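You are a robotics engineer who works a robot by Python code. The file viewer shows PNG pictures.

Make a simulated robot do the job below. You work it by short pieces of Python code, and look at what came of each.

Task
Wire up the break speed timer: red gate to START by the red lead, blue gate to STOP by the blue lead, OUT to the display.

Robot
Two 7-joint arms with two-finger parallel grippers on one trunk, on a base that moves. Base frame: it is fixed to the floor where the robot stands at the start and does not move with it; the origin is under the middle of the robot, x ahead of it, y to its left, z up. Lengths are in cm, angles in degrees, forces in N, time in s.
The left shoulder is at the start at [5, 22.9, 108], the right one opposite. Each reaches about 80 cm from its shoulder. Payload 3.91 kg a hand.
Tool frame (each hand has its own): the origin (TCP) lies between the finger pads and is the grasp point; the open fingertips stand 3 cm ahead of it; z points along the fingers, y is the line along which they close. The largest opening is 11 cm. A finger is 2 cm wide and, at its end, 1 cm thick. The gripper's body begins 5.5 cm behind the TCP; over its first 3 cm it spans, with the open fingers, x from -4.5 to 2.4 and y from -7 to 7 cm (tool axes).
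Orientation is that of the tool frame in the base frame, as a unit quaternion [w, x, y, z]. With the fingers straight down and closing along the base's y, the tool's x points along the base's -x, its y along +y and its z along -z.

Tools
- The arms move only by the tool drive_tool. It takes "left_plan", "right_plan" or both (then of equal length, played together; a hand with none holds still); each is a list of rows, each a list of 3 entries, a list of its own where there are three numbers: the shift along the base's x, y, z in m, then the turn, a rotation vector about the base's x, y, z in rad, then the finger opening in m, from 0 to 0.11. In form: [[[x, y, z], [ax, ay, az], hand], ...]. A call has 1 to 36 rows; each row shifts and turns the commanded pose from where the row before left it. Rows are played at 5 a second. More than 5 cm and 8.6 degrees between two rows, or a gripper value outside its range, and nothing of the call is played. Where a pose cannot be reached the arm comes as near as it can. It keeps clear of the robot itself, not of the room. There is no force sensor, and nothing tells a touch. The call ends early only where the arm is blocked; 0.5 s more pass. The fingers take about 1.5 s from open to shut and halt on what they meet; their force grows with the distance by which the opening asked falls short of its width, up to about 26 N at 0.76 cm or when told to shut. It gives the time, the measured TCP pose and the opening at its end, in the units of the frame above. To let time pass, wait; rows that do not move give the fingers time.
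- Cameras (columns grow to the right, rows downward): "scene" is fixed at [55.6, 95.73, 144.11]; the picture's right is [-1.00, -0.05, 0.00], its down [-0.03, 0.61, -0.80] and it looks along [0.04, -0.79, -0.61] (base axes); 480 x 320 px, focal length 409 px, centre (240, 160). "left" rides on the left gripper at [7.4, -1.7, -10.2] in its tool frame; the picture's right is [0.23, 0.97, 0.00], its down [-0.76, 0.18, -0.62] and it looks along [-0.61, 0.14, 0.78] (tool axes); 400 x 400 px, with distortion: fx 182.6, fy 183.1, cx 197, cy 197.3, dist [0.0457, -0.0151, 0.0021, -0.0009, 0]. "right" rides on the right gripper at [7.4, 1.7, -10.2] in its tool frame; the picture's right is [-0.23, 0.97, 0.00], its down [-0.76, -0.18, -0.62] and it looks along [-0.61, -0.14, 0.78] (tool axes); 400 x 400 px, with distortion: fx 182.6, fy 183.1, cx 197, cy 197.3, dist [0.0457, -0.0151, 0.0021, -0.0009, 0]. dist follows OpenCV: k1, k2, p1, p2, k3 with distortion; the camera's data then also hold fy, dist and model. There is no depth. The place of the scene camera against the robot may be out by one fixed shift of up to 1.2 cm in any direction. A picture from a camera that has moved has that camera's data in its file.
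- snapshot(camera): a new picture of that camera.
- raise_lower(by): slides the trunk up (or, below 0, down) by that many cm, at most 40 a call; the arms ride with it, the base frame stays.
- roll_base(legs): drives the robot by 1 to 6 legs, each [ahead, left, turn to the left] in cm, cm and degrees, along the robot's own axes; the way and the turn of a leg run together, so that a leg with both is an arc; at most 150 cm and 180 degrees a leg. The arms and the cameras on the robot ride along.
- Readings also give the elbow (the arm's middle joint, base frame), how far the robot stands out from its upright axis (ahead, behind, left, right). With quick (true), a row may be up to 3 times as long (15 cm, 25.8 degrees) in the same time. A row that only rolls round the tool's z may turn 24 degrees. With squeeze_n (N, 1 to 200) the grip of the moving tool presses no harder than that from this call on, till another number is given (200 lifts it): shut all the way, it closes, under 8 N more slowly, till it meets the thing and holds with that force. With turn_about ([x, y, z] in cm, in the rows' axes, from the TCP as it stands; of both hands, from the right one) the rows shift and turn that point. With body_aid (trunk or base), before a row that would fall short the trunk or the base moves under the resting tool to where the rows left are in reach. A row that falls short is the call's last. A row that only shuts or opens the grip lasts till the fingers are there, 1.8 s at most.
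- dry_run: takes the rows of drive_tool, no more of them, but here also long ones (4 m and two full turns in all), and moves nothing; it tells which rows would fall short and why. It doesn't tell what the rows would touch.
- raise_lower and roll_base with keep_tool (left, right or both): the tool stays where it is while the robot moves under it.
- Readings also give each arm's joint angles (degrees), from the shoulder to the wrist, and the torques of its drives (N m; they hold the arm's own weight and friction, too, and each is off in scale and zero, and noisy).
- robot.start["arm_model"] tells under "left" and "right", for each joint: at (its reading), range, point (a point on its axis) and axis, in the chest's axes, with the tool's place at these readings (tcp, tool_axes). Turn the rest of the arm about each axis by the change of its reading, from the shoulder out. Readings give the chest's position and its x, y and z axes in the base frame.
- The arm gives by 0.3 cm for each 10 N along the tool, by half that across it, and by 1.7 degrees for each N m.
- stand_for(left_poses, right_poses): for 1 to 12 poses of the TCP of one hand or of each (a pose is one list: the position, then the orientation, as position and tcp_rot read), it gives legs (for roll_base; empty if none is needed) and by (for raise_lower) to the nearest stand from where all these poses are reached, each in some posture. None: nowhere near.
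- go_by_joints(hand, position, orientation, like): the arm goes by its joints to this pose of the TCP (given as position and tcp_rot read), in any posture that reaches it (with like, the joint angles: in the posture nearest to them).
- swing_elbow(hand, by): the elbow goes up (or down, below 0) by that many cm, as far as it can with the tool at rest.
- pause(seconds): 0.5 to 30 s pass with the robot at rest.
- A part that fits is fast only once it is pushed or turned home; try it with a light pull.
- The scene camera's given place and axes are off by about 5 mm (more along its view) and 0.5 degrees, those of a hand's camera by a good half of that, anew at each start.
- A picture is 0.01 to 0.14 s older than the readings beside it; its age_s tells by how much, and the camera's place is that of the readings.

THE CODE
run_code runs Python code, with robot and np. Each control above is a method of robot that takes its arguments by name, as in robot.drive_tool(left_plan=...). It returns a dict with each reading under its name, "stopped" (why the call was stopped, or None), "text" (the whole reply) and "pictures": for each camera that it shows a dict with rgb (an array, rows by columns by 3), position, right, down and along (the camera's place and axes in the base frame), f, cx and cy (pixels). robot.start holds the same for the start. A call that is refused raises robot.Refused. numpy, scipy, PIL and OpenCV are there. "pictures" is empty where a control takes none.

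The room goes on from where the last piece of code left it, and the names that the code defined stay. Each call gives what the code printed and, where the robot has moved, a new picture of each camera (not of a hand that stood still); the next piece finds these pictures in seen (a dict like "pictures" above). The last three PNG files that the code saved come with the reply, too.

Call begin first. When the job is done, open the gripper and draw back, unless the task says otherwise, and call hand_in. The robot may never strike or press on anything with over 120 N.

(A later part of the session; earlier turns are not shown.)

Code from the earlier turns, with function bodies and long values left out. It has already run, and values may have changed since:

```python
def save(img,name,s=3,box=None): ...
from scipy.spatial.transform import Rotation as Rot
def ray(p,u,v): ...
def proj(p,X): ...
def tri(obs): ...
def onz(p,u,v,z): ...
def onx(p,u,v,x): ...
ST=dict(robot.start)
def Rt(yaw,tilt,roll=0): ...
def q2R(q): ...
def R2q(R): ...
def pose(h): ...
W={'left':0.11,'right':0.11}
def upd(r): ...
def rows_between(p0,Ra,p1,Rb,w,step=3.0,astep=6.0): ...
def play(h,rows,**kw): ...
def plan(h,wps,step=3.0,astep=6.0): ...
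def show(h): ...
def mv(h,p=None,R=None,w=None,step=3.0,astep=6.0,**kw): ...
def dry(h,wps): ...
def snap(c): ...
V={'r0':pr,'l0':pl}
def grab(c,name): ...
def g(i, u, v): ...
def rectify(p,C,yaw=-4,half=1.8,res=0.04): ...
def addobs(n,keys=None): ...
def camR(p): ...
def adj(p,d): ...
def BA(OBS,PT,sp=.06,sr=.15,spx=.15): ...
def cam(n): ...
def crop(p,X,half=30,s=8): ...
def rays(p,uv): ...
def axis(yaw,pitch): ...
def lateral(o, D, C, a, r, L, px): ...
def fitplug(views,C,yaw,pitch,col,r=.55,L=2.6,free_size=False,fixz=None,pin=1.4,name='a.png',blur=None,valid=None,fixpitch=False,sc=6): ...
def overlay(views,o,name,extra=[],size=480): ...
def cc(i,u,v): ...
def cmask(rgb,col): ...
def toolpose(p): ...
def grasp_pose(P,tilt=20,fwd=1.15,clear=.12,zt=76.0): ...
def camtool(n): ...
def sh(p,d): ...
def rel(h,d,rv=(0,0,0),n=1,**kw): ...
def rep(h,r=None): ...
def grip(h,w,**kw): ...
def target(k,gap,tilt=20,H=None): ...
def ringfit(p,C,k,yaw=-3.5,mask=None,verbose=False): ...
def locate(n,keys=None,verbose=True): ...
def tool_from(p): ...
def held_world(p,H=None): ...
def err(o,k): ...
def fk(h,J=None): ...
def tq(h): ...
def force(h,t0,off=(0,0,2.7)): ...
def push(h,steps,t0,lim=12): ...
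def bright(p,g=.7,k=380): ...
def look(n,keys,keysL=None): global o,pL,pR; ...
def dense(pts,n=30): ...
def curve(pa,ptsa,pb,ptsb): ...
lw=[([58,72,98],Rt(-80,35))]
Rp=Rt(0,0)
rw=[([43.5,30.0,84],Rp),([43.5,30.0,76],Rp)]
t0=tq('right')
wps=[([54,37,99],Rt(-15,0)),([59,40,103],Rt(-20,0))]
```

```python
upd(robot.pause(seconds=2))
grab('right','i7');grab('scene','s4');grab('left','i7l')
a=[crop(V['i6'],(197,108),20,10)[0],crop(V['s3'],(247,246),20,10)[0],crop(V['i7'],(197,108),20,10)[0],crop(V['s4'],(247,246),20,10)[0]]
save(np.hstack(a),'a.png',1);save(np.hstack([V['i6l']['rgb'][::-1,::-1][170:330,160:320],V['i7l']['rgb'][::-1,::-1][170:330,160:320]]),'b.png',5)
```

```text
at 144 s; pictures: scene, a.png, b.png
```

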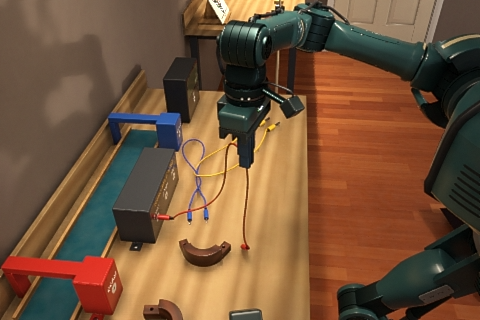

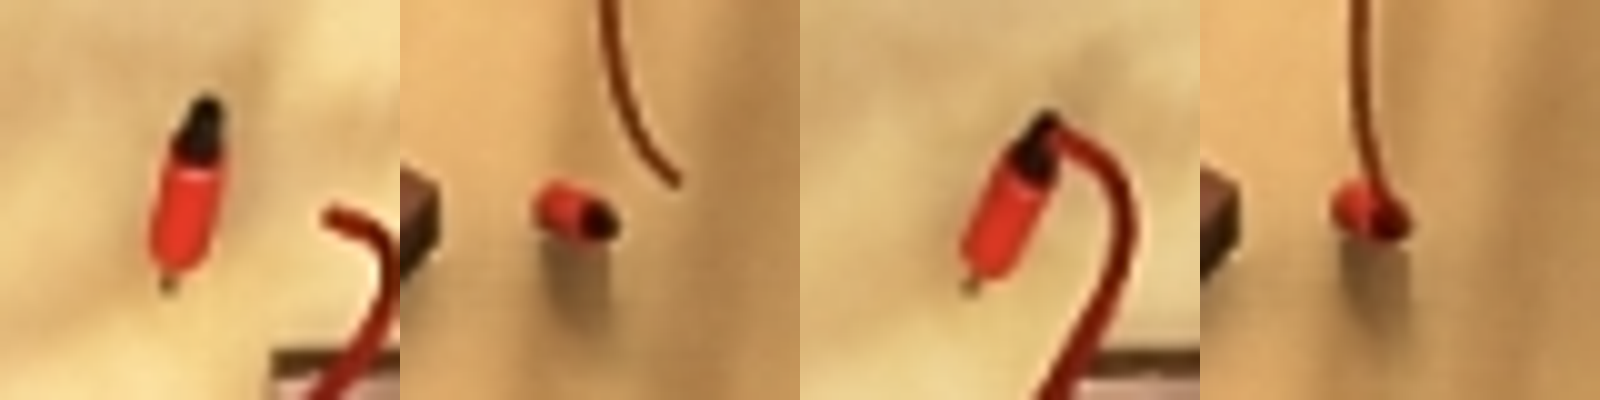

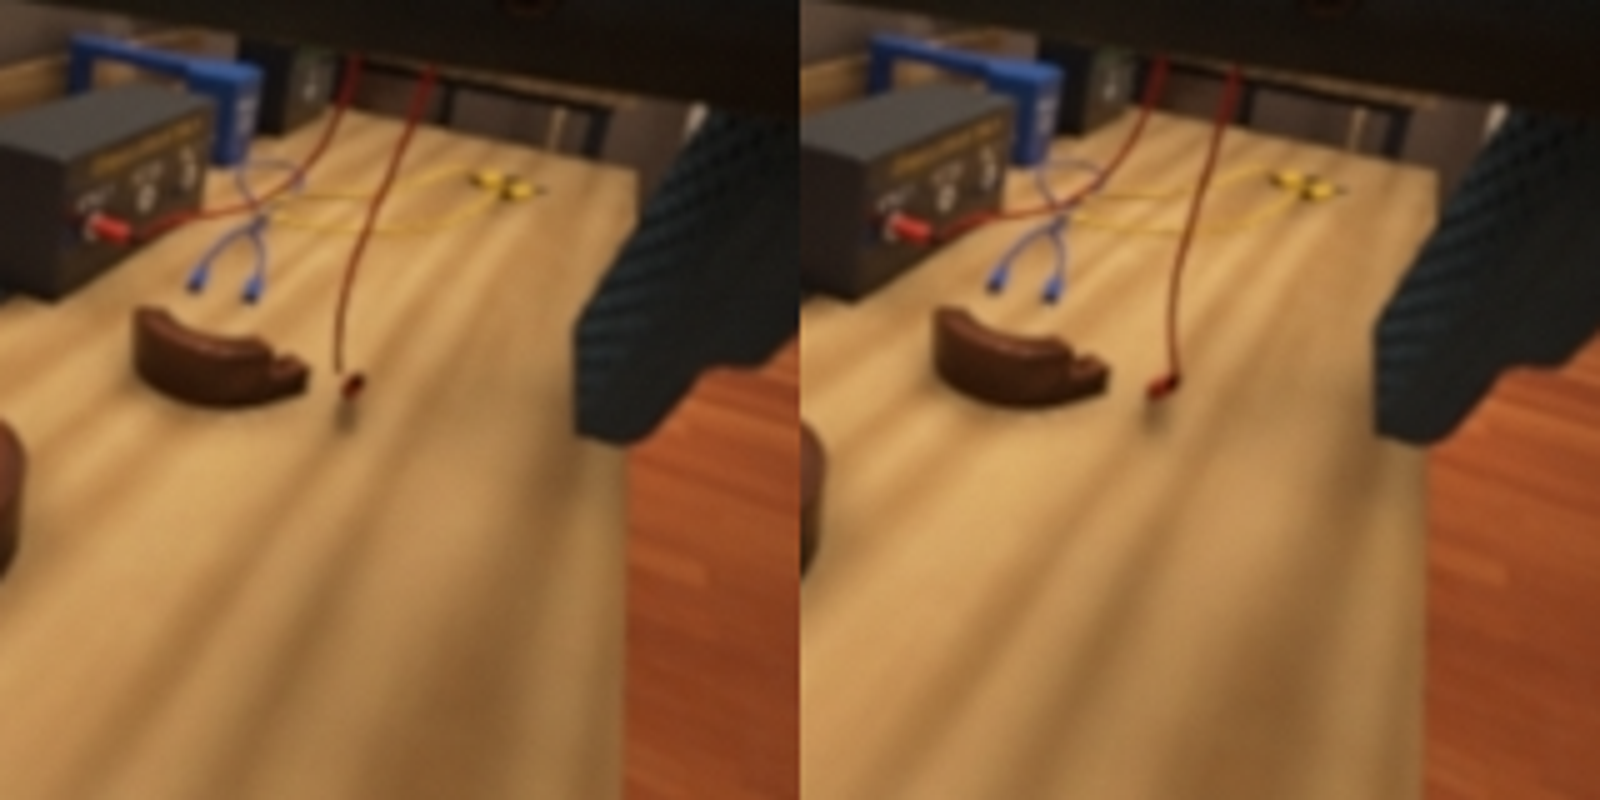

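```python
Rq=Rt(-10,0)
wps=[([56,27,102],Rt(-15,0)),([55.5,21.5,97.5],Rq),([55.5,17.5,91],Rq)]
r=dry('right',wps+[([55.5,16.5,85],Rq)])
play('right',plan('right',wps,1.0,4));upd(robot.pause(seconds=1));show('right');grab('right','i8');s=grab('scene','s5');grab('left','i8l')
save(s['rgb'],'a.png',5,(130,120,330,300))
```

```text
every row is in reach
right [55.74 17.54 91.01] z [-0.  0. -1.] y [0.18 0.98 0.  ] w 0.35 J [88.7, 60.6, -84.8, 110.8, 91.0, -94.1, 60.4] elb [35.05, -3.96, 107.75] t 151.5
at 152 s; pictures: scene, right, a.png
```

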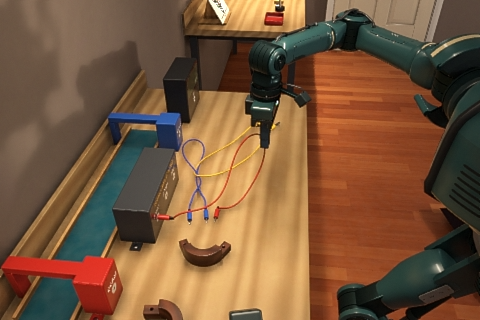

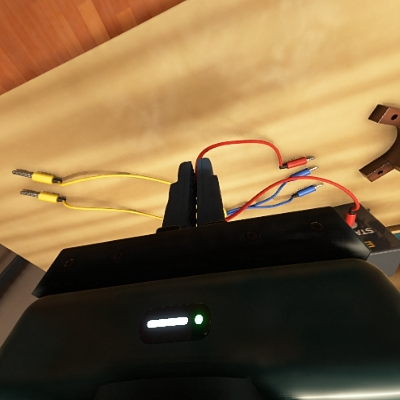

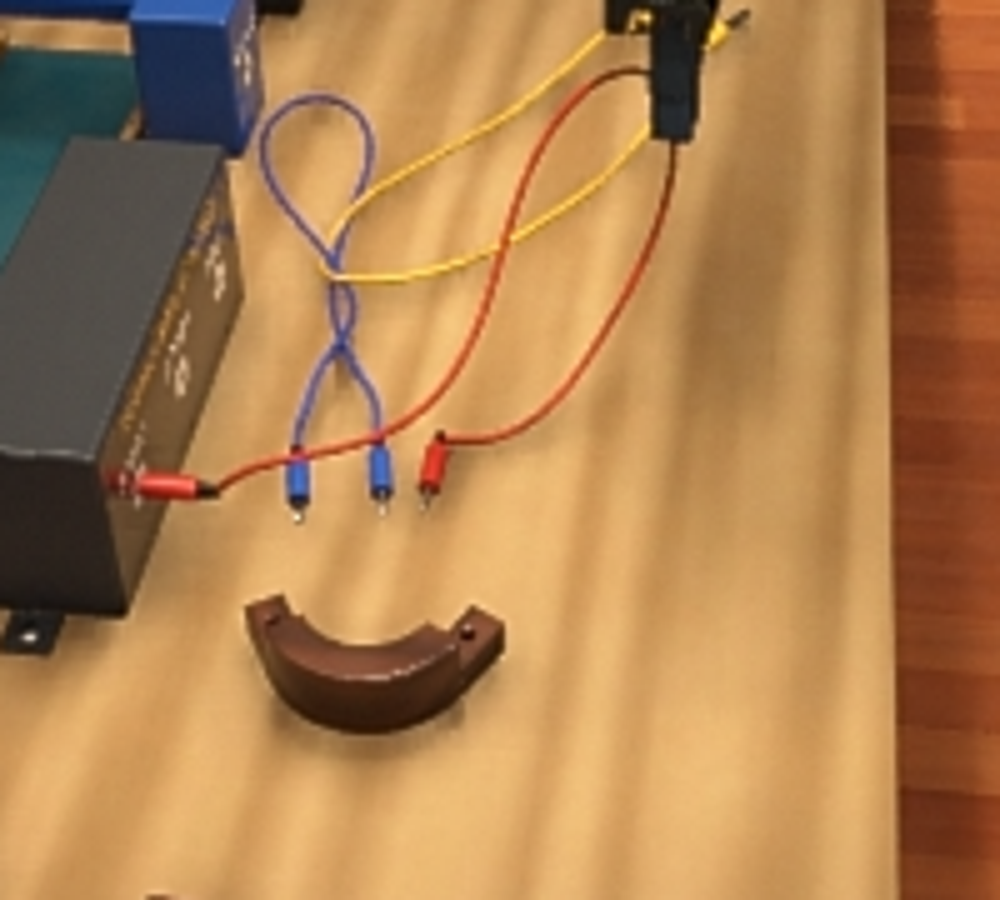

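```python
wps=[([52,21,93],Rt(0,0)),([50.5,23,95],Rt(10,0))]
r=dry('right',wps)
play('right',plan('right',wps,0.6,4));upd(robot.pause(seconds=1));show('right');grab('right','i9');s=grab('scene','s6')
save(s['rgb'],'a.png',5,(130,120,330,300))
```

```text
every row is in reach
right [50.36 22.98 95.06] z [ 0. -0. -1.] y [-0.18  0.98 -0.  ] w 0.35 J [93.4, 57.3, -82.1, 122.5, 97.2, -98.1, 55.7] elb [36.44, -3.2, 109.67] t 156.3
at 156 s; pictures: scene, right, a.png
```

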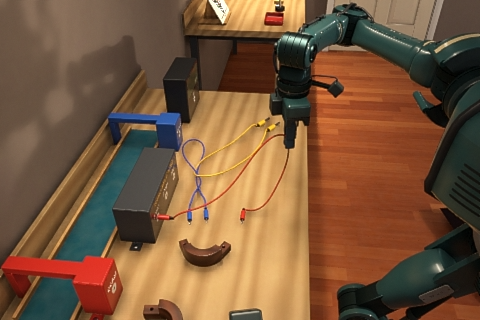

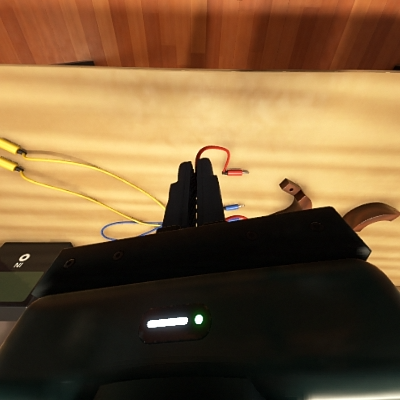

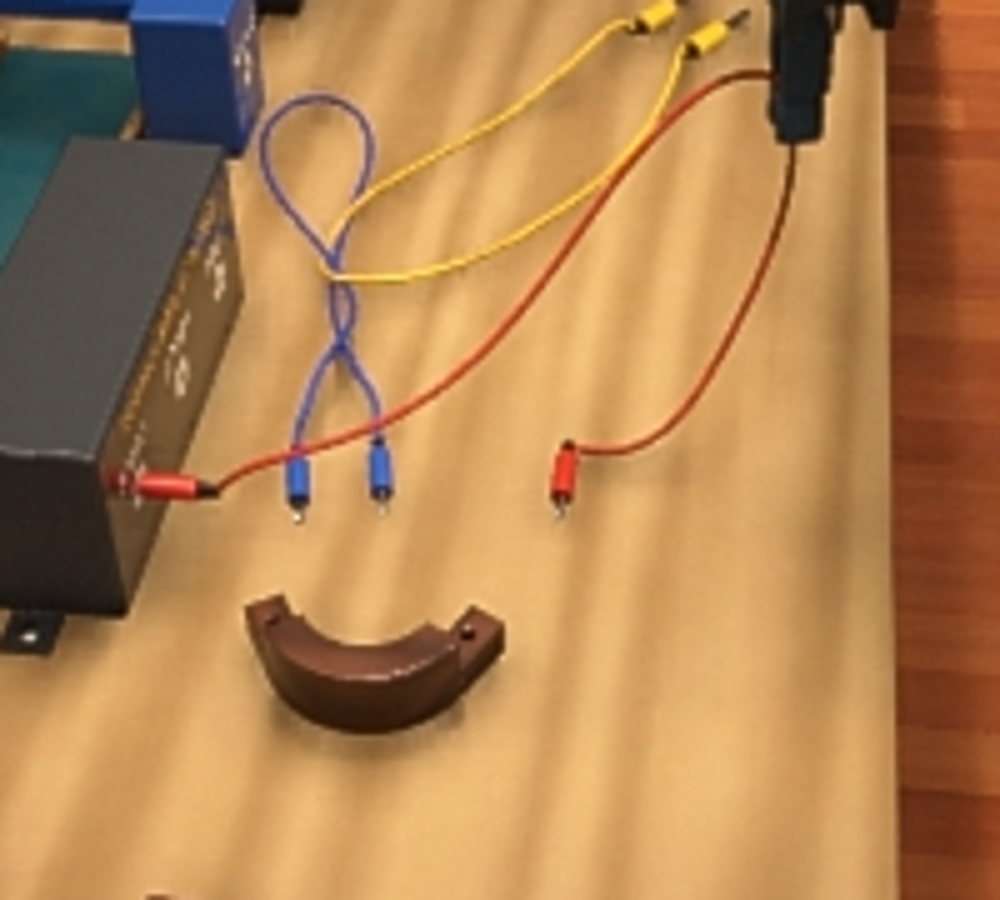

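```python
wps=[([52,18,90],Rt(15,0)),([53,15,84],Rt(25,0))]
r=dry('right',wps)
play('right',plan('right',wps,0.6,4));upd(robot.pause(seconds=1));show('right');grab('right','i10');s=grab('scene','s7')
save(s['rgb'],'a.png',5,(130,120,330,300))
```

```text
every row is in reach
right [53.03 15.25 83.95] z [-0.  0. -1.] y [-0.42  0.91  0.  ] w 0.35 J [79.7, 66.8, -87.9, 115.1, 83.5, -85.1, 23.5] elb [31.86, -5.76, 105.75] t 162.6
at 163 s; pictures: scene, right, a.png
```

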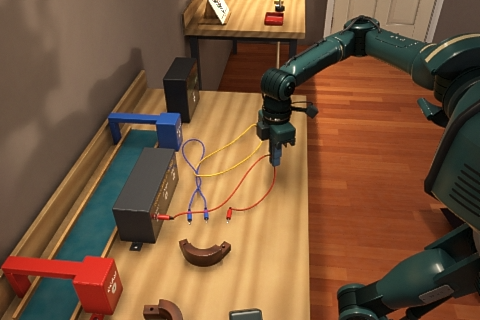

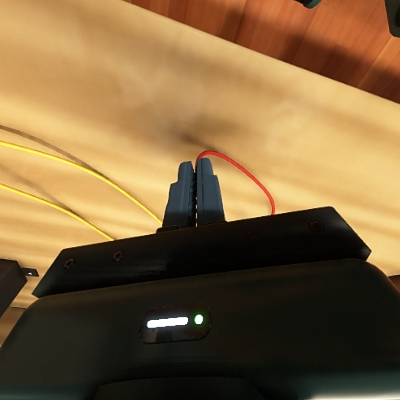

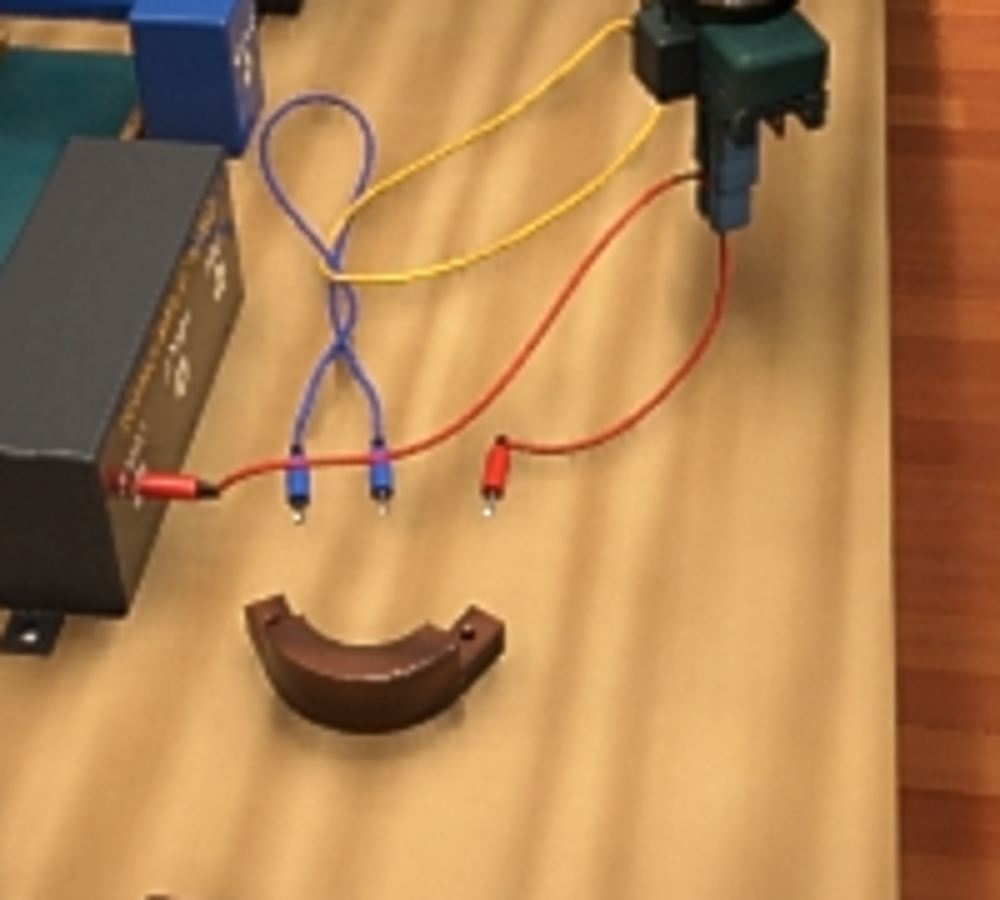

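```python
play('right',plan('right',[([52.5,15,81],Rt(25,0))],0.6,4))
grip('right',.012);upd(robot.pause(seconds=1));s=grab('scene','s8')
grip('right',.03);upd(robot.pause(seconds=1));s=grab('scene','s9')
save(np.hstack([V[n]['rgb'][120:280,140:330] for n in('s8','s9')]),'a.png',4)
```

```text
[52.64 15.   81.07]  [ 7.79  0.7   5.9   1.12 -0.08  0.18 -0.06] 1.17
[52.64 15.   81.07]  [ 7.42  0.8   5.7   1.31 -0.06  0.17 -0.04] 3.05
at 169 s; pictures: scene, right, a.png
```

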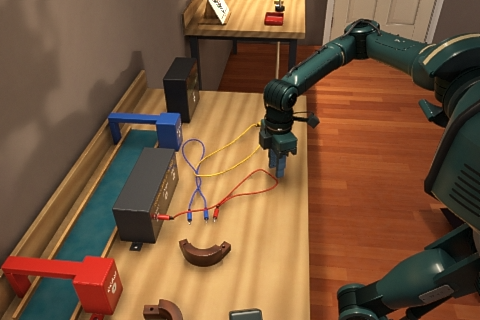

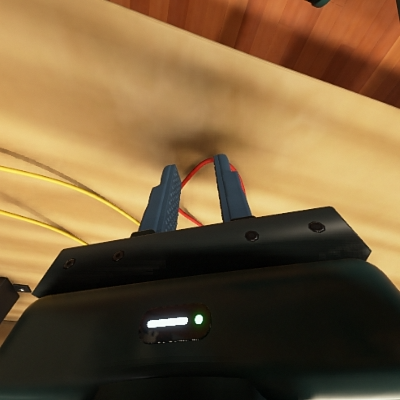

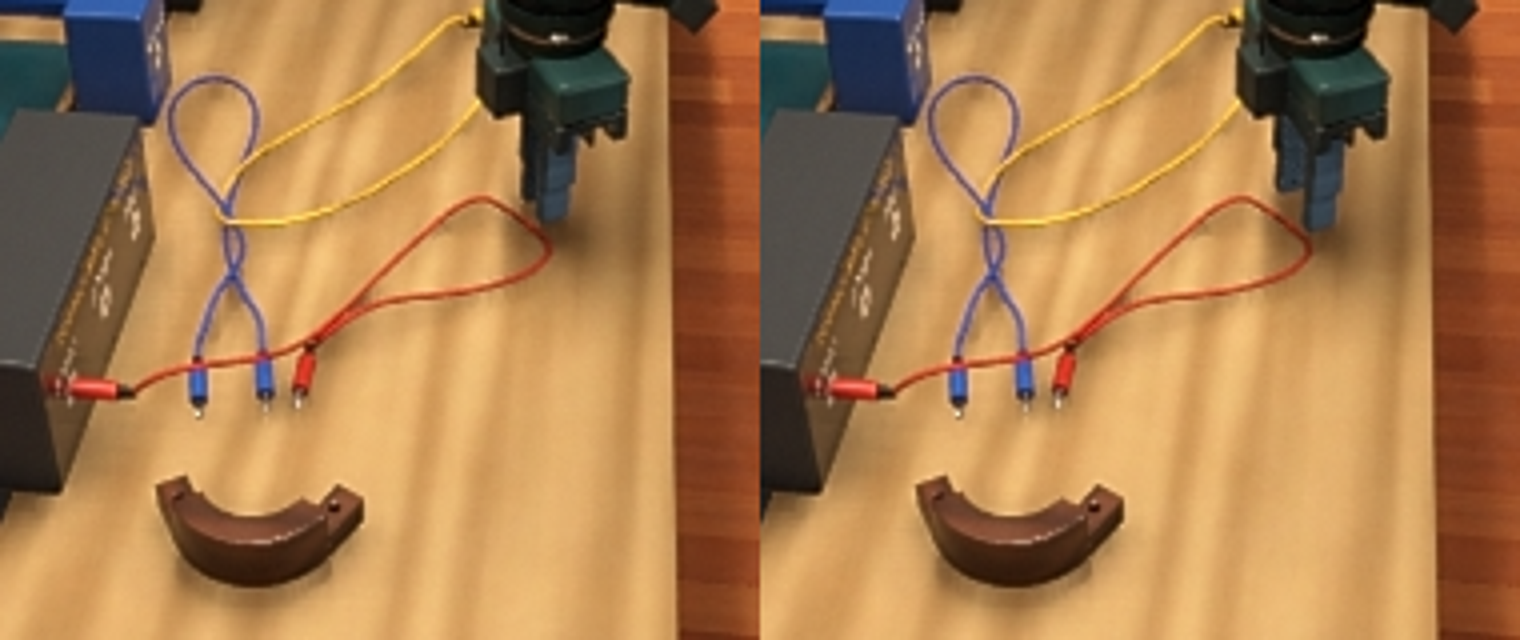

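```python
wps=[([53,16,88],Rt(25,0)),([61,28,88],Rt(30,15))]
dry('right',wps+[([64,27,85],Rt(75,15))])
play('right',plan('right',wps));grab('right','j0')
mv('right',[64.5,28,86],Rt(75,15));grab('right','j1')
save(np.hstack([V[n]['rgb'][40:220,110:290] for n in('j0','j1')]),'a.png',4.5)
```

```text
every row is in reach
right [64.3  28.01 85.84] z [ 0.06  0.25 -0.97] y [-0.97  0.26  0.01] w 3.05 J [82.3, 42.9, -85.4, 91.5, 91.5, -76.2, -27.5] elb [41.91, 2.06, 104.72] t 172.8
at 173 s; pictures: scene, right, a.png
```

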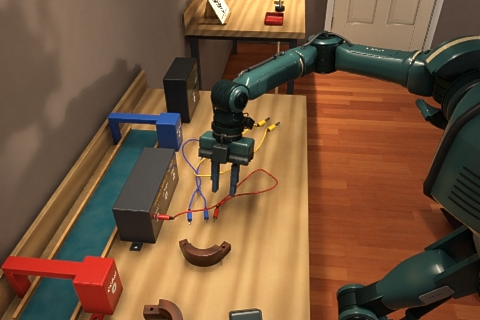

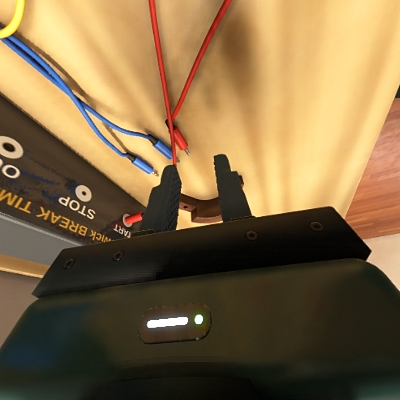

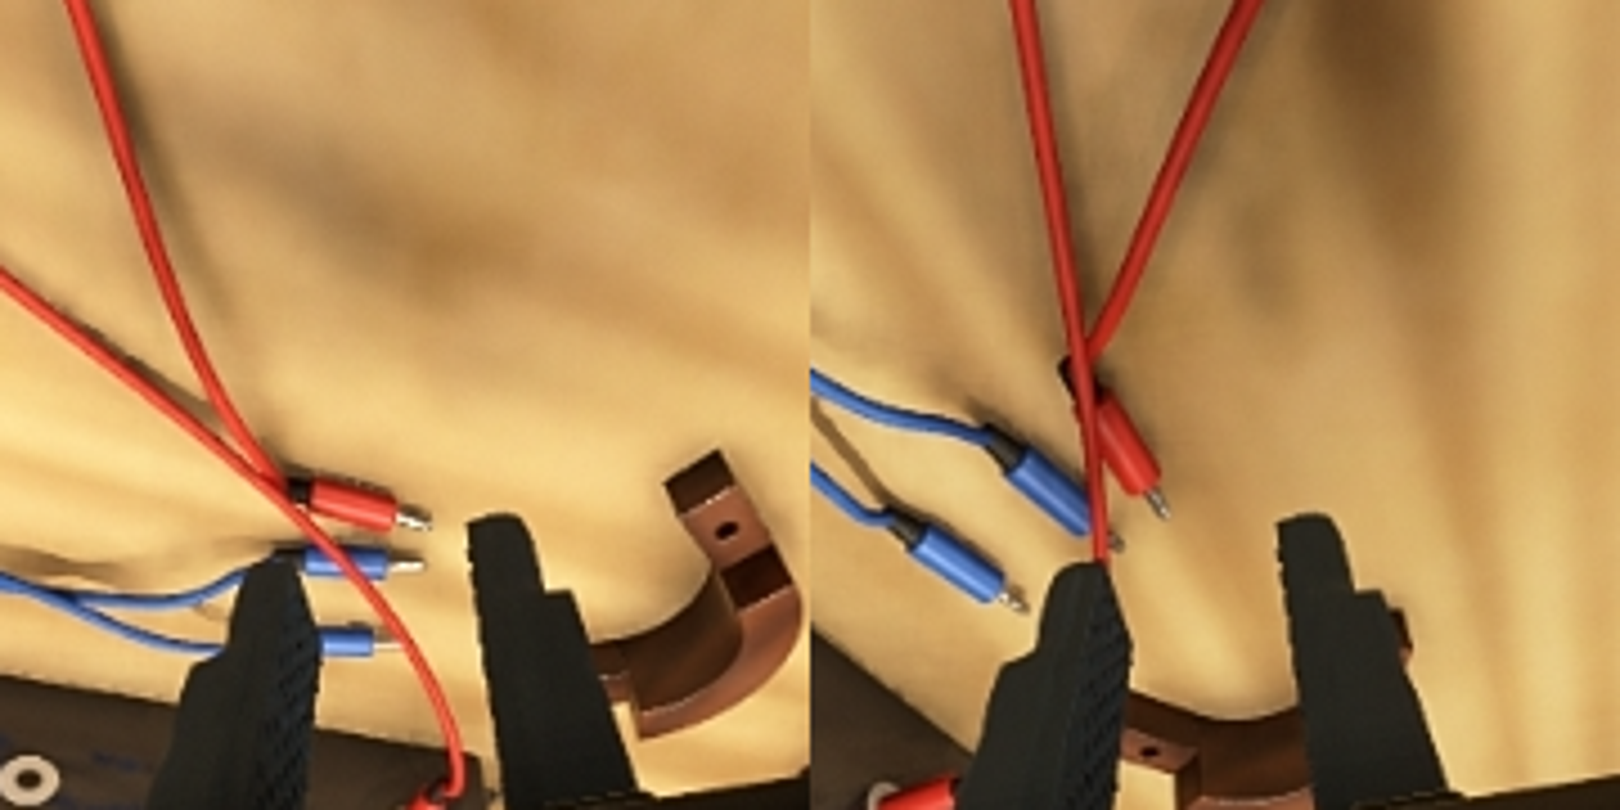

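```python
def c45(i,pts): return (np.array(pts,float)-[810*i,0])/4.5+[110,40]-.5
a,b=cam('j0'),cam('j1')
print('free');LF=curve(a,c45(0,[(270,478),(235,440),(200,375),(160,270),(120,150),(85,30)]),b,c45(1,[(1080,372),(1110,325),(1150,225),(1200,105),(1250,0)]))
print('start');LS=curve(a,c45(0,[(10,275),(120,365),(220,440),(300,520),(350,575)]),b,c45(1,[(1020,0),(1045,140),(1075,320),(1092,430),(1102,560)]))
C=tri([(a,*c45(0,[(352,505)])[0]),(b,*c45(1,[(1128,445)])[0])]);print(C)
G=fitplug([a,b],C[0],72,0,'red',fixz=76.53,fixpitch=True)
save(V['j0']['rgb'],'b.png',3,(0,0,400,240))
```

```text
free
(170, 146) [172.17 117.99] [65.37 26.45 77.69] [0.0, 0.0]
(162, 137) [179.43 103.57] [63.87 25.32 78.47] [0.0, 0.0]
(154, 123) [188.39  81.5 ] [62.4  24.28 78.38] [0.01, 0.01]
(145, 100) [202.83  48.83] [60.56 23.19 77.79] [0.01, 0.01]
(136, 73) [206.91  40.28] [59.6  22.67 76.46] [0.75, 0.75]
(128, 46) [206.91  40.28] [58.79 22.33 75.95] [1.67, 1.67]
start
(112, 101) [156.17  39.5 ] [62.55 20.64 77.37] [0.91, 0.91]
(136, 121) [159.31  57.13] [63.82 22.35 76.57] [0.01, 0.01]
(158, 137) [166.39  98.61] [65.03 25.01 76.98] [0.0, 0.0]
(176, 155) [171.91 133.43] [66.05 27.43 78.35] [0.0, 0.0]
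(187, 167) [173.65 154.31] [66.92 29.07 79.21] [0.01, 0.01]
(array([66.04, 28.97, 77.26]), [0.01, 0.01])
{'C': [66.58, 29.14, 76.53], 'a': [-0.0, 1.0, 0.0], 'r': 0.55, 'L': 2.6, 'yaw': 90.02, 'pitch': 0, 'tip': [66.58, 31.84, 76.53], 'pin': 1.4}
at 173 s; pictures: a.png, b.png
```

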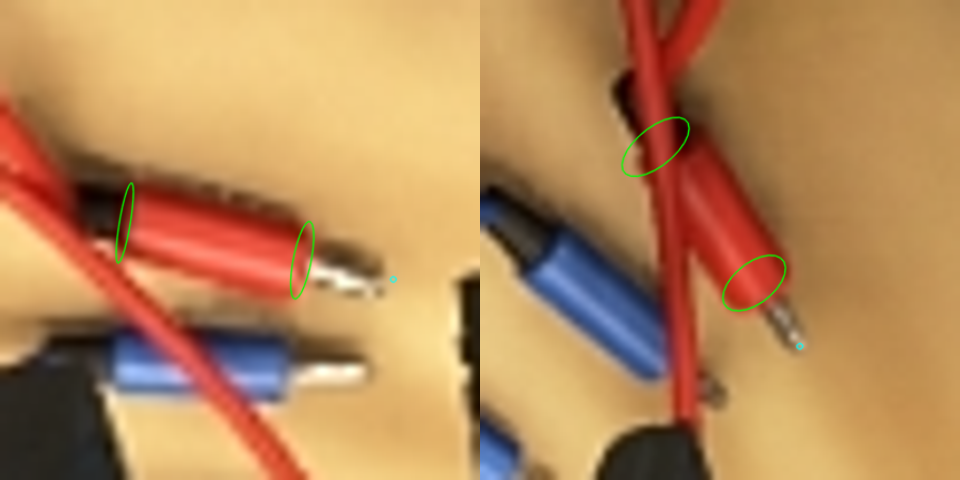

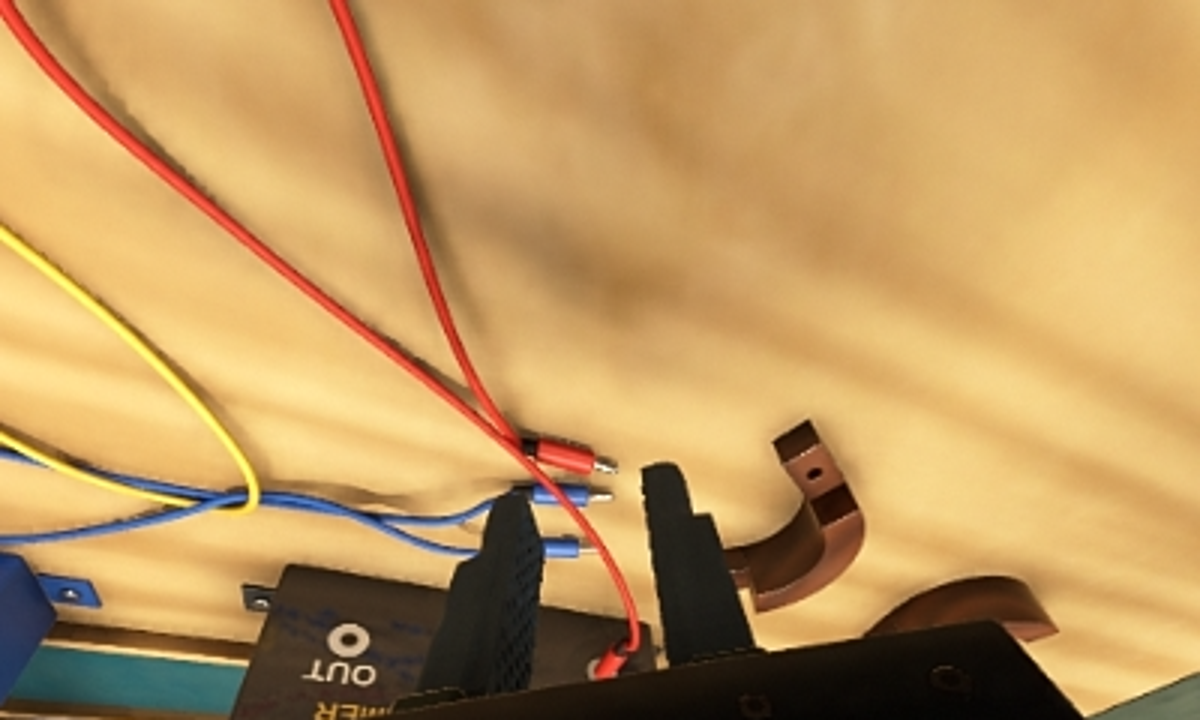

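```python
wps=[([60,23,86],Rt(28,0)),([60,23,82],Rt(28,0))]
r=dry('right',wps+[([60,23,79.2],Rt(28,0)),([53.5,27,80],Rt(65,0))])
W['right']=.024
play('right',plan('right',wps));show('right');grab('right','j2')
a,b=cam('j2'),cam('j1')
save(V['j2']['rgb'],'a.png',5,(100,40,300,240))
```

```text
every row is in reach
right [60.04 22.9  82.  ] z [-0.   -0.01 -1.  ] y [-0.46  0.89 -0.01] w 2.42 J [80.4, 46.7, -90.4, 99.0, 82.1, -84.1, 25.2] elb [40.53, 0.63, 104.34] t 175.5
at 175 s; pictures: scene, right, a.png
```

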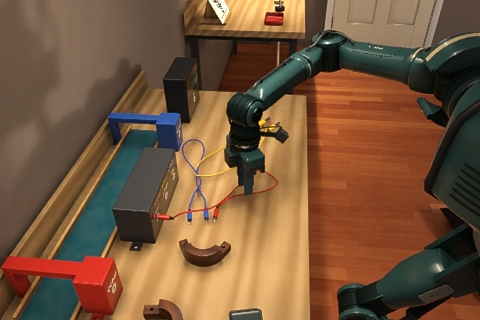

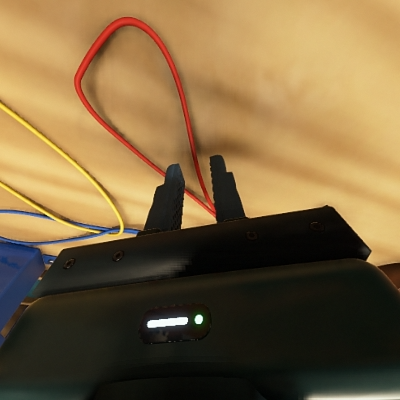

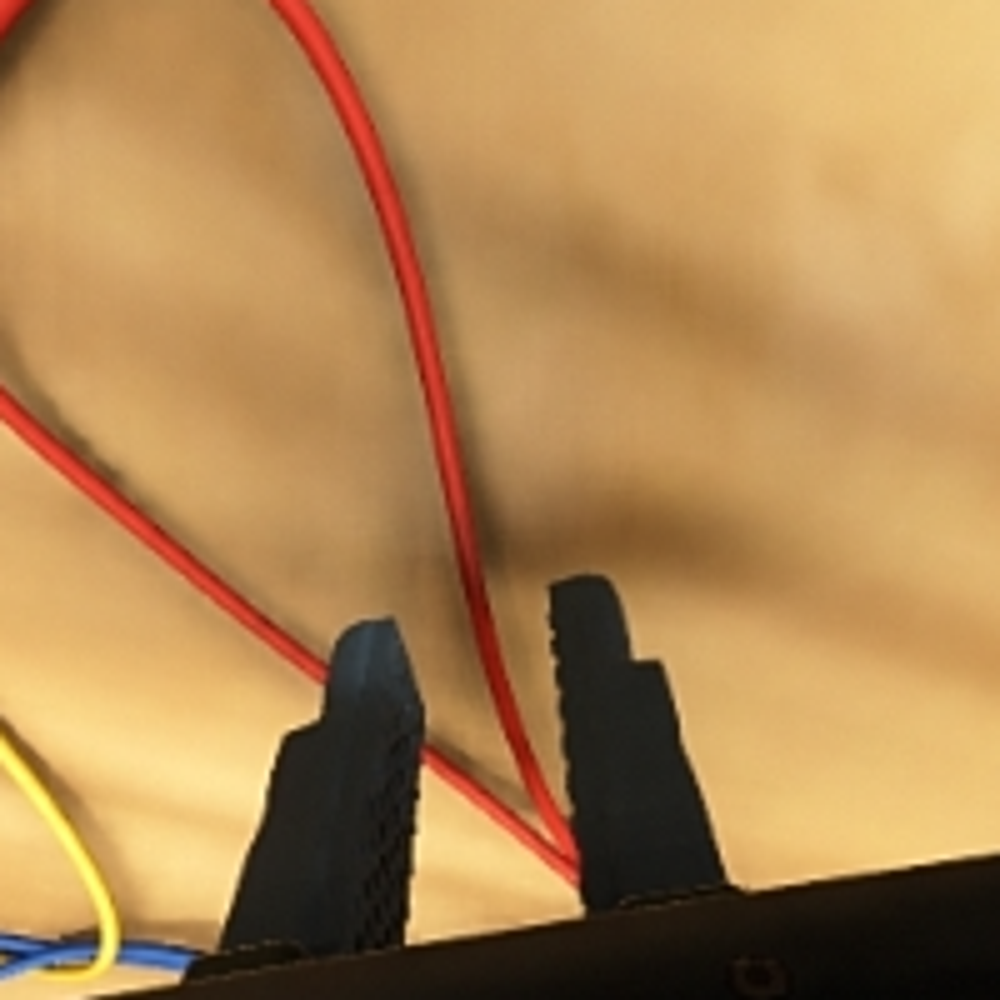

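```python
t,R=toolpose(V['j2'])
for nm,pts,z in(('free',[(420,320),(455,490),(480,620),(520,765)],77.0),('other',[(150,530),(300,660),(440,765)],76.4)):
    for u,v in pts:
        X=onz(a,u/5+99.5,v/5+39.5,z);print(nm,X,R.T@(X-t))
```

```text
free [55.62 20.95 77.  ] [4.77 0.18 4.98]
free [58.06 22.08 77.  ] [2.08 0.04 4.97]
free [60.38 23.11 77.  ] [-0.45 -0.11  4.97]
free [63.53 24.8  77.  ] [-4.02 -0.08  4.96]
other [60.46 16.82 76.4 ] [ 2.39 -5.72  5.61]
other [62.52 19.84 76.4 ] [-0.83 -4.    5.59]
other [64.41 23.21 76.4 ] [-4.07 -1.9   5.57]
at 175 s; pictures: none, as the robot has not moved
```

```python
t0=tq('right')
mv('right',[60,22.95,79.25],Rt(28,0),step=1);print(force('right',t0))
grip('right',0.0,squeeze_n=10)
if ST['right_width']>.2:
    wps=[([58,23,80],Rt(33,0)),([55,24.5,80],Rt(48,0)),([53.5,27,79.6],Rt(65,0))]
    play('right',plan('right',wps,.5,3));upd(robot.pause(seconds=1));show('right')
grab('right','j3');s=grab('scene','s10');save(s['rgb'],'a.png',5,(130,120,330,300))
```

```text
right [60.   23.08 79.22] z [ 0.  0. -1.] y [-0.47  0.88  0.  ] w 2.42 J [78.6, 46.1, -92.8, 97.6, 80.7, -80.1, 24.3] elb [40.58, 0.71, 103.6] t 176.6
[ 0.01 -0.08 -0.54]
[60.01 23.05 79.2 ]  [10.5   0.22  6.51  1.27 -0.02  0.21 -0.07] 0.35
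right [53.53 26.98 79.59] z [ 0.  0. -1.] y [-0.91  0.42  0.  ] w 0.35 J [79.4, 46.9, -95.5, 112.7, 78.1, -80.7, 2.2] elb [40.51, 0.3, 104.03] t 183.6
at 184 s; pictures: scene, right, a.png
```

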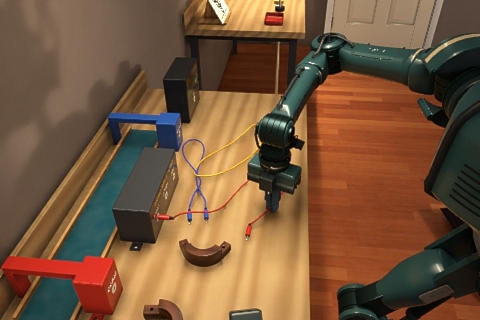

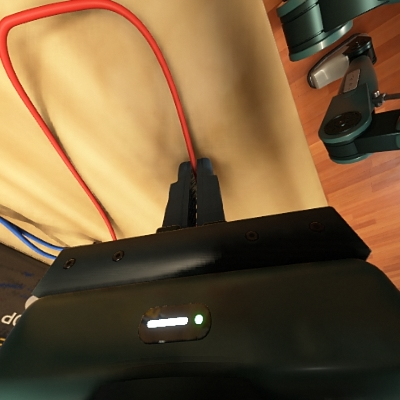

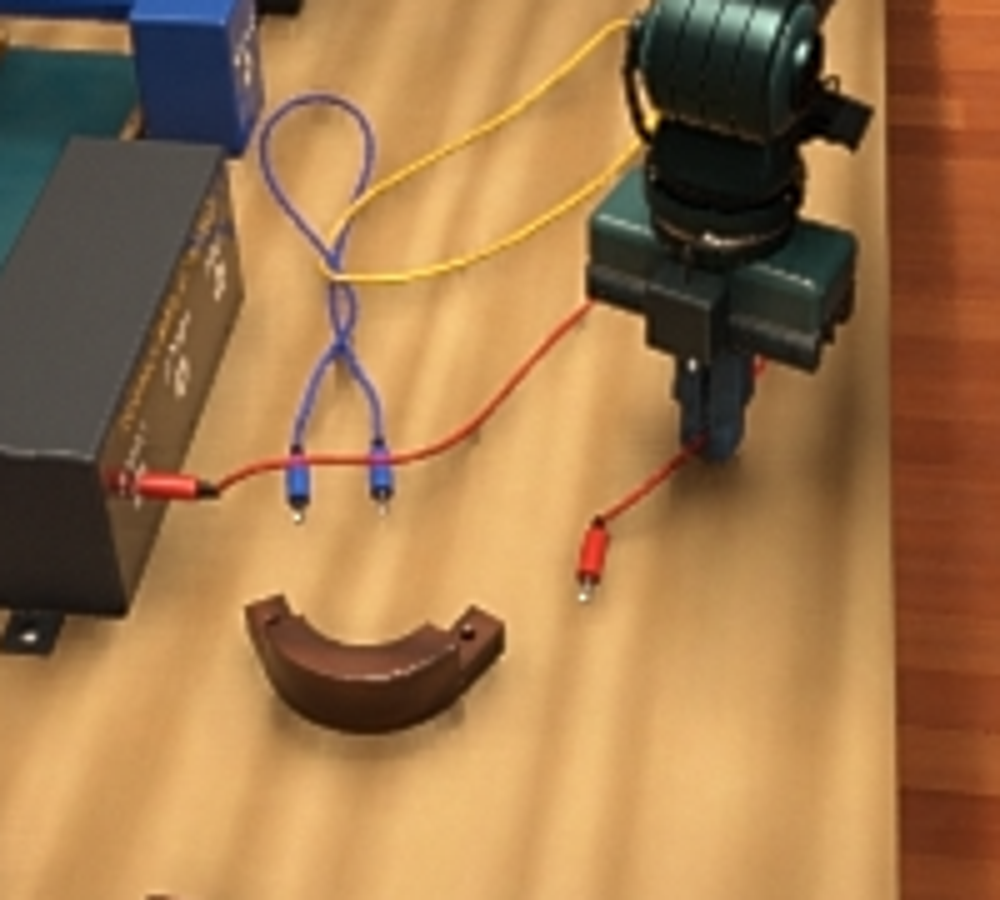

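```python
rel('right',[0,0,-.3]);grip('right',.012);grip('right',.026)
rel('right',[0,0,6],n=4)
mv('right',[57,35,87],Rt(45,12));grab('right','j4')
mv('right',[58,34,84],Rt(78,18));grab('right','j5')
save(np.hstack([V[n]['rgb'][40:220,110:290] for n in('j4','j5')]),'a.png',4.5)
```

```text
[53.48 26.98 79.42]  [ 9.13 -0.15  5.86  1.31 -0.03  0.23 -0.1 ] 1.25
[53.48 26.98 79.42]  [ 9.41 -0.34  6.02  1.05 -0.05  0.18 -0.08] 2.55
right [57.19 35.07 86.99] z [ 0.15  0.15 -0.98] y [-0.71  0.71  0.  ] w 2.55 J [83.9, 38.4, -88.1, 111.0, 79.3, -79.0, 28.2] elb [43.48, 4.11, 105.87] t 189.1
right [57.96 33.87 84.22] z [ 0.06  0.3  -0.95] y [-0.98  0.2  -0.  ] w 2.55 J [78.4, 42.8, -86.9, 106.5, 84.9, -70.6, -15.5] elb [41.68, 2.37, 103.82] t 190.7
at 191 s; pictures: scene, right, a.png
```

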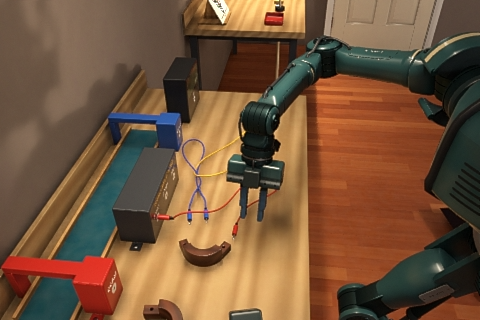

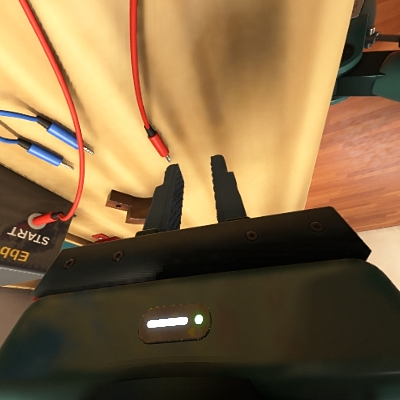

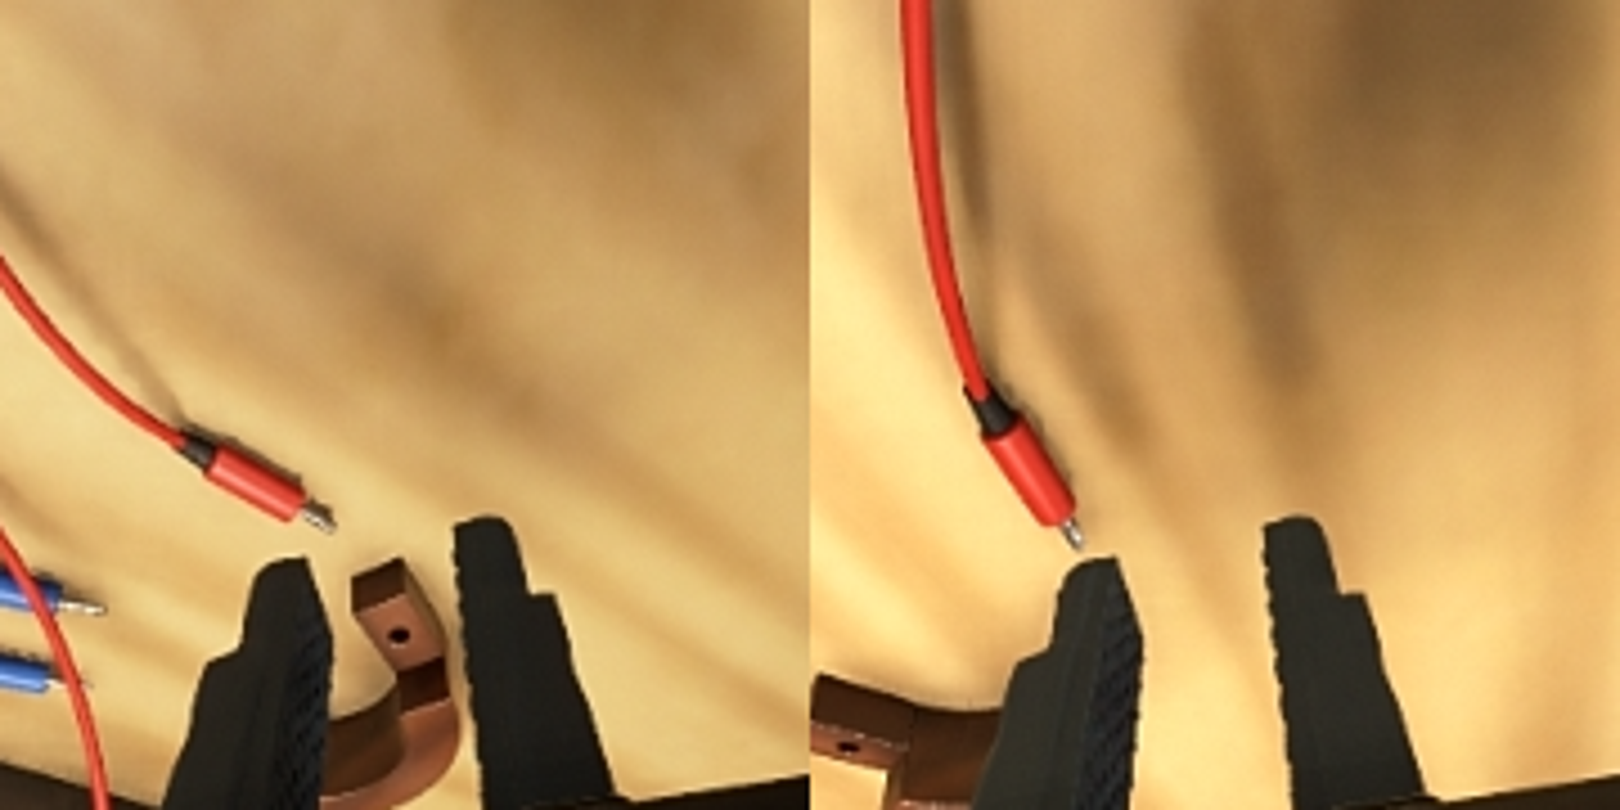

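```python
a,b=cam('j4'),cam('j5')
C=tri([(a,*c45(0,[(257,485)])[0]),(b,*c45(1,[(1030,475)])[0])]);print(C)
G=fitplug([a,b],C[0],80,0,'red',fixz=76.53,fixpitch=True)
print('clamp',onz(a,*c45(0,[(402,558)])[0],76),onz(a,*c45(0,[(352,578)])[0],76))
gp,gR=grasp_pose(G,clear=.05);print(gp)
tp,tR=target('RG',1.0);print(tp)
r=dry('right',[(gp,gR),(gp+[0,0,10],gR),([66,46,92],Rt(20,20)),(tp+[0,0,4],tR),(tp,tR),(tp+[3.2,0,0],tR)])
print(robot.stand_for(right_poses=[list(gp)+R2q(gR),list(tp+[5,0,0])+R2q(tR)])['text'])
```

```text
(array([61.82, 34.33, 76.49]), [0.06, 0.06])
{'C': [61.76, 34.17, 76.53], 'a': [0.1, 0.99, 0.0], 'r': 0.55, 'L': 2.6, 'yaw': 84.06, 'pitch': 0, 'tip': [62.04, 36.85, 76.53], 'pin': 1.4}
clamp [62.27 39.37 76.  ] [63.73 38.43 76.  ]
[61.64 33.02 79.21]
[77.96 53.11 83.02]
right hand would fall short: row 8, 9, 10 (row 8: joint 2 at its end (1 is at the shoulder); short by 1.2 cm and 2.0 degrees; no clear posture reaches the last pose from here; it does with the base 7.1 cm ahead and 7.1 to the left; with body_aid the robot looks for a place from which the rows are in reach)
legs: [[15.0, 15.0, 0.0]]
by: 0.0
at 191 s; pictures: scene, a.png
```

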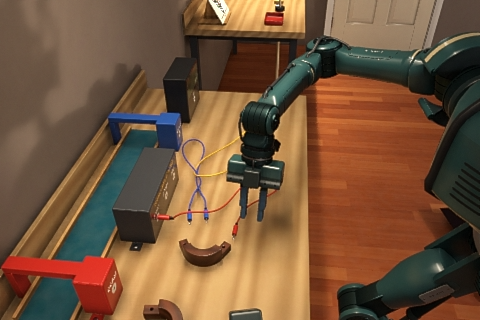

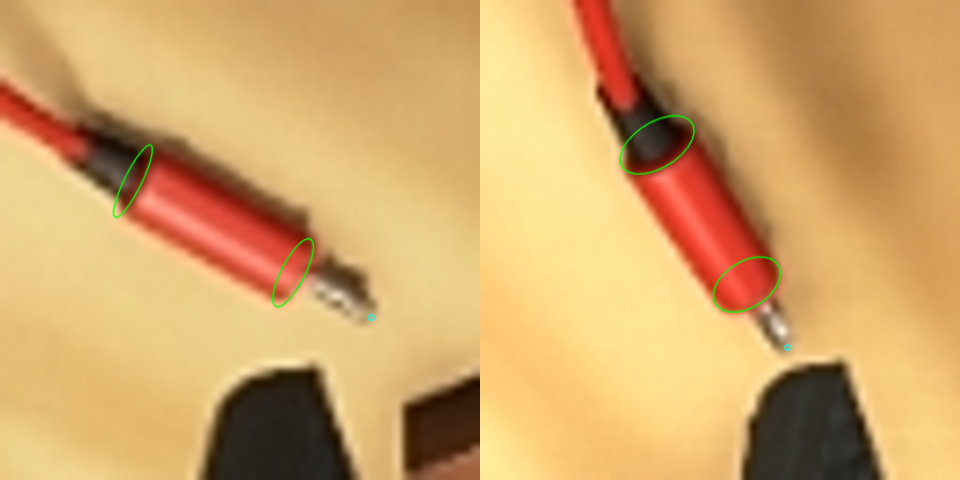

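```python
mv('right',[55,24,94],Rt(70,18))
r=upd(robot.roll_base(legs=[[5,0,0],[0,16,0]]));print(r['robot x, y, heading'],r['stands out']);show('right');show('left')
r=dry('right',[(gp+[0,0,4],gR),(gp,gR),(gp+[0,0,10],gR),([66,46,92],Rt(20,20)),(tp+[0,0,4],tR),(tp,tR),(tp+[3.5,0,0],tR)])
```

```text
right [55.01 23.94 94.  ] z [ 0.11  0.29 -0.95] y [-0.94  0.35  0.  ] w 2.55 J [87.1, 62.1, -79.7, 117.2, 97.0, -80.1, -14.6] elb [34.22, -4.61, 108.13] t 192.2
[18.47, 60.83, 0.1] [52.0, 29.5, 57.9, 55.8]
right [59.79 39.94 93.91] z [ 0.11  0.29 -0.95] y [-0.94  0.35 -0.  ] w 2.55 J [87.1, 62.0, -79.7, 117.1, 96.9, -80.1, -14.5] elb [39.4, 11.19, 107.72] t 194.8
left [62.96 88.   97.92] z [ 0.1  -0.56 -0.82] y [0.98 0.17 0.01] w 11.01 J [65.2, 67.7, -49.6, 102.6, 110.1, -84.7, -46.2] elb [35.72, 111.55, 104.18] t 194.8
every row is in reach
at 195 s; pictures: scene, right, left
```

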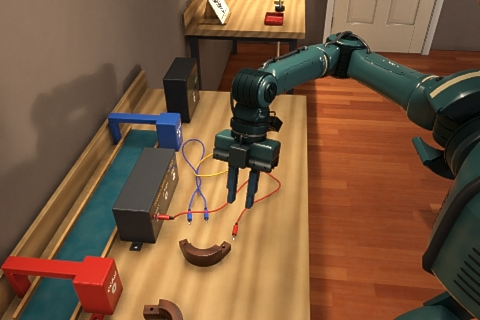

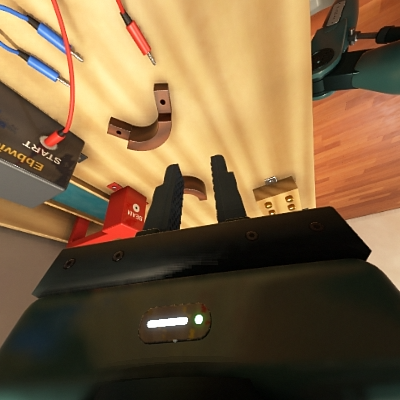

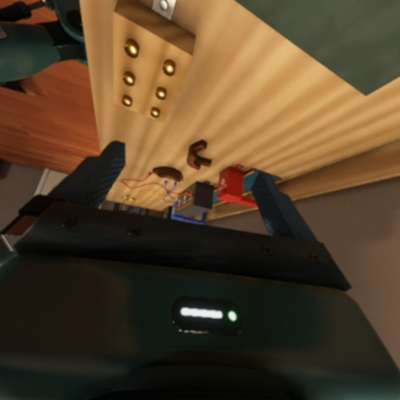

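```python
def hover_and_down(G,col,name,tilt=20,fwd=1.15,zax=76.53,w=.024,**kw):
    gp,gR=grasp_pose(G,tilt,fwd,clear=.06)
    mv('right',gp+[0,0,2],gR,w=w);grab('right',name+'a')
    G=fitplug([cam(name+'a')],G['C'],G['yaw'],0,col,fixz=zax,fixpitch=True,name=None,**kw)
    gp,gR=grasp_pose(G,tilt,fwd,clear=.06)
    t,R=toolpose(V[name+'a']);p,R2=pose('right');t=(t+p)/2;print(t,p,gp)
    d=gp-t;rv=np.degrees(Rot.from_matrix(gR@R2.T).as_rotvec())
    rel('right',[d[0],d[1],-.3],rv);t0=tq('right')
    rel('right',[0,0,d[2]+.3+.25],n=3);print(force('right',t0),ST['right_position'])
    rel('right',[0,0,-.25]);print(force('right',t0),ST['right_position'])
    grab('right',name+'b');t,R=toolpose(V[name+'b']);print('cam-tcp',t)
    G=fitplug([cam(name+'b')],G['C'],G['yaw'],0,col,fixz=zax,fixpitch=True,**kw)
    print('in tool',R.T@(G['C']-t),R.T@G['a']);return G
mv('right',gp+[0,0,7],gR)
G=hover_and_down(G,'red','k0')
```

```text
right [61.52 32.97 86.24] z [ 0.03  0.34 -0.94] y [-0.99  0.1   0.  ] w 2.55 J [76.5, 67.7, -81.5, 105.9, 98.9, -74.1, -48.8] elb [36.34, 9.76, 105.72] t 196.1
right [61.83 32.96 81.17] z [ 0.03  0.34 -0.94] y [-0.99  0.1   0.  ] w 2.46 J [70.9, 66.1, -83.4, 103.4, 95.4, -68.0, -50.9] elb [36.51, 10.19, 104.36] t 197.0
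{'C': [61.59, 34.15, 76.53], 'a': [0.1, 1.0, 0.0], 'r': 0.55, 'L': 2.6, 'yaw': 84.28, 'pitch': 0, 'tip': [61.85, 36.83, 76.53], 'pin': 1.4}
[61.74 32.99 81.18] [61.83 32.96 81.17] [61.47 33.   79.22]
[-0.36  0.26  0.05] [61.61, 33.08, 79.53]
[ 0.59  0.43 -1.34] [61.58, 33.1, 79.32]
cam-tcp [61.51 33.23 79.23]
{'C': [61.67, 34.3, 76.53], 'a': [0.11, 0.99, 0.0], 'r': 0.55, 'L': 2.6, 'yaw': 83.73, 'pitch': 0, 'tip': [61.97, 36.98, 76.53], 'pin': 1.4}
in tool [-0.09 -0.06  2.91] [-0.94 -0.01  0.34]
at 199 s; pictures: scene, right, a.png
```

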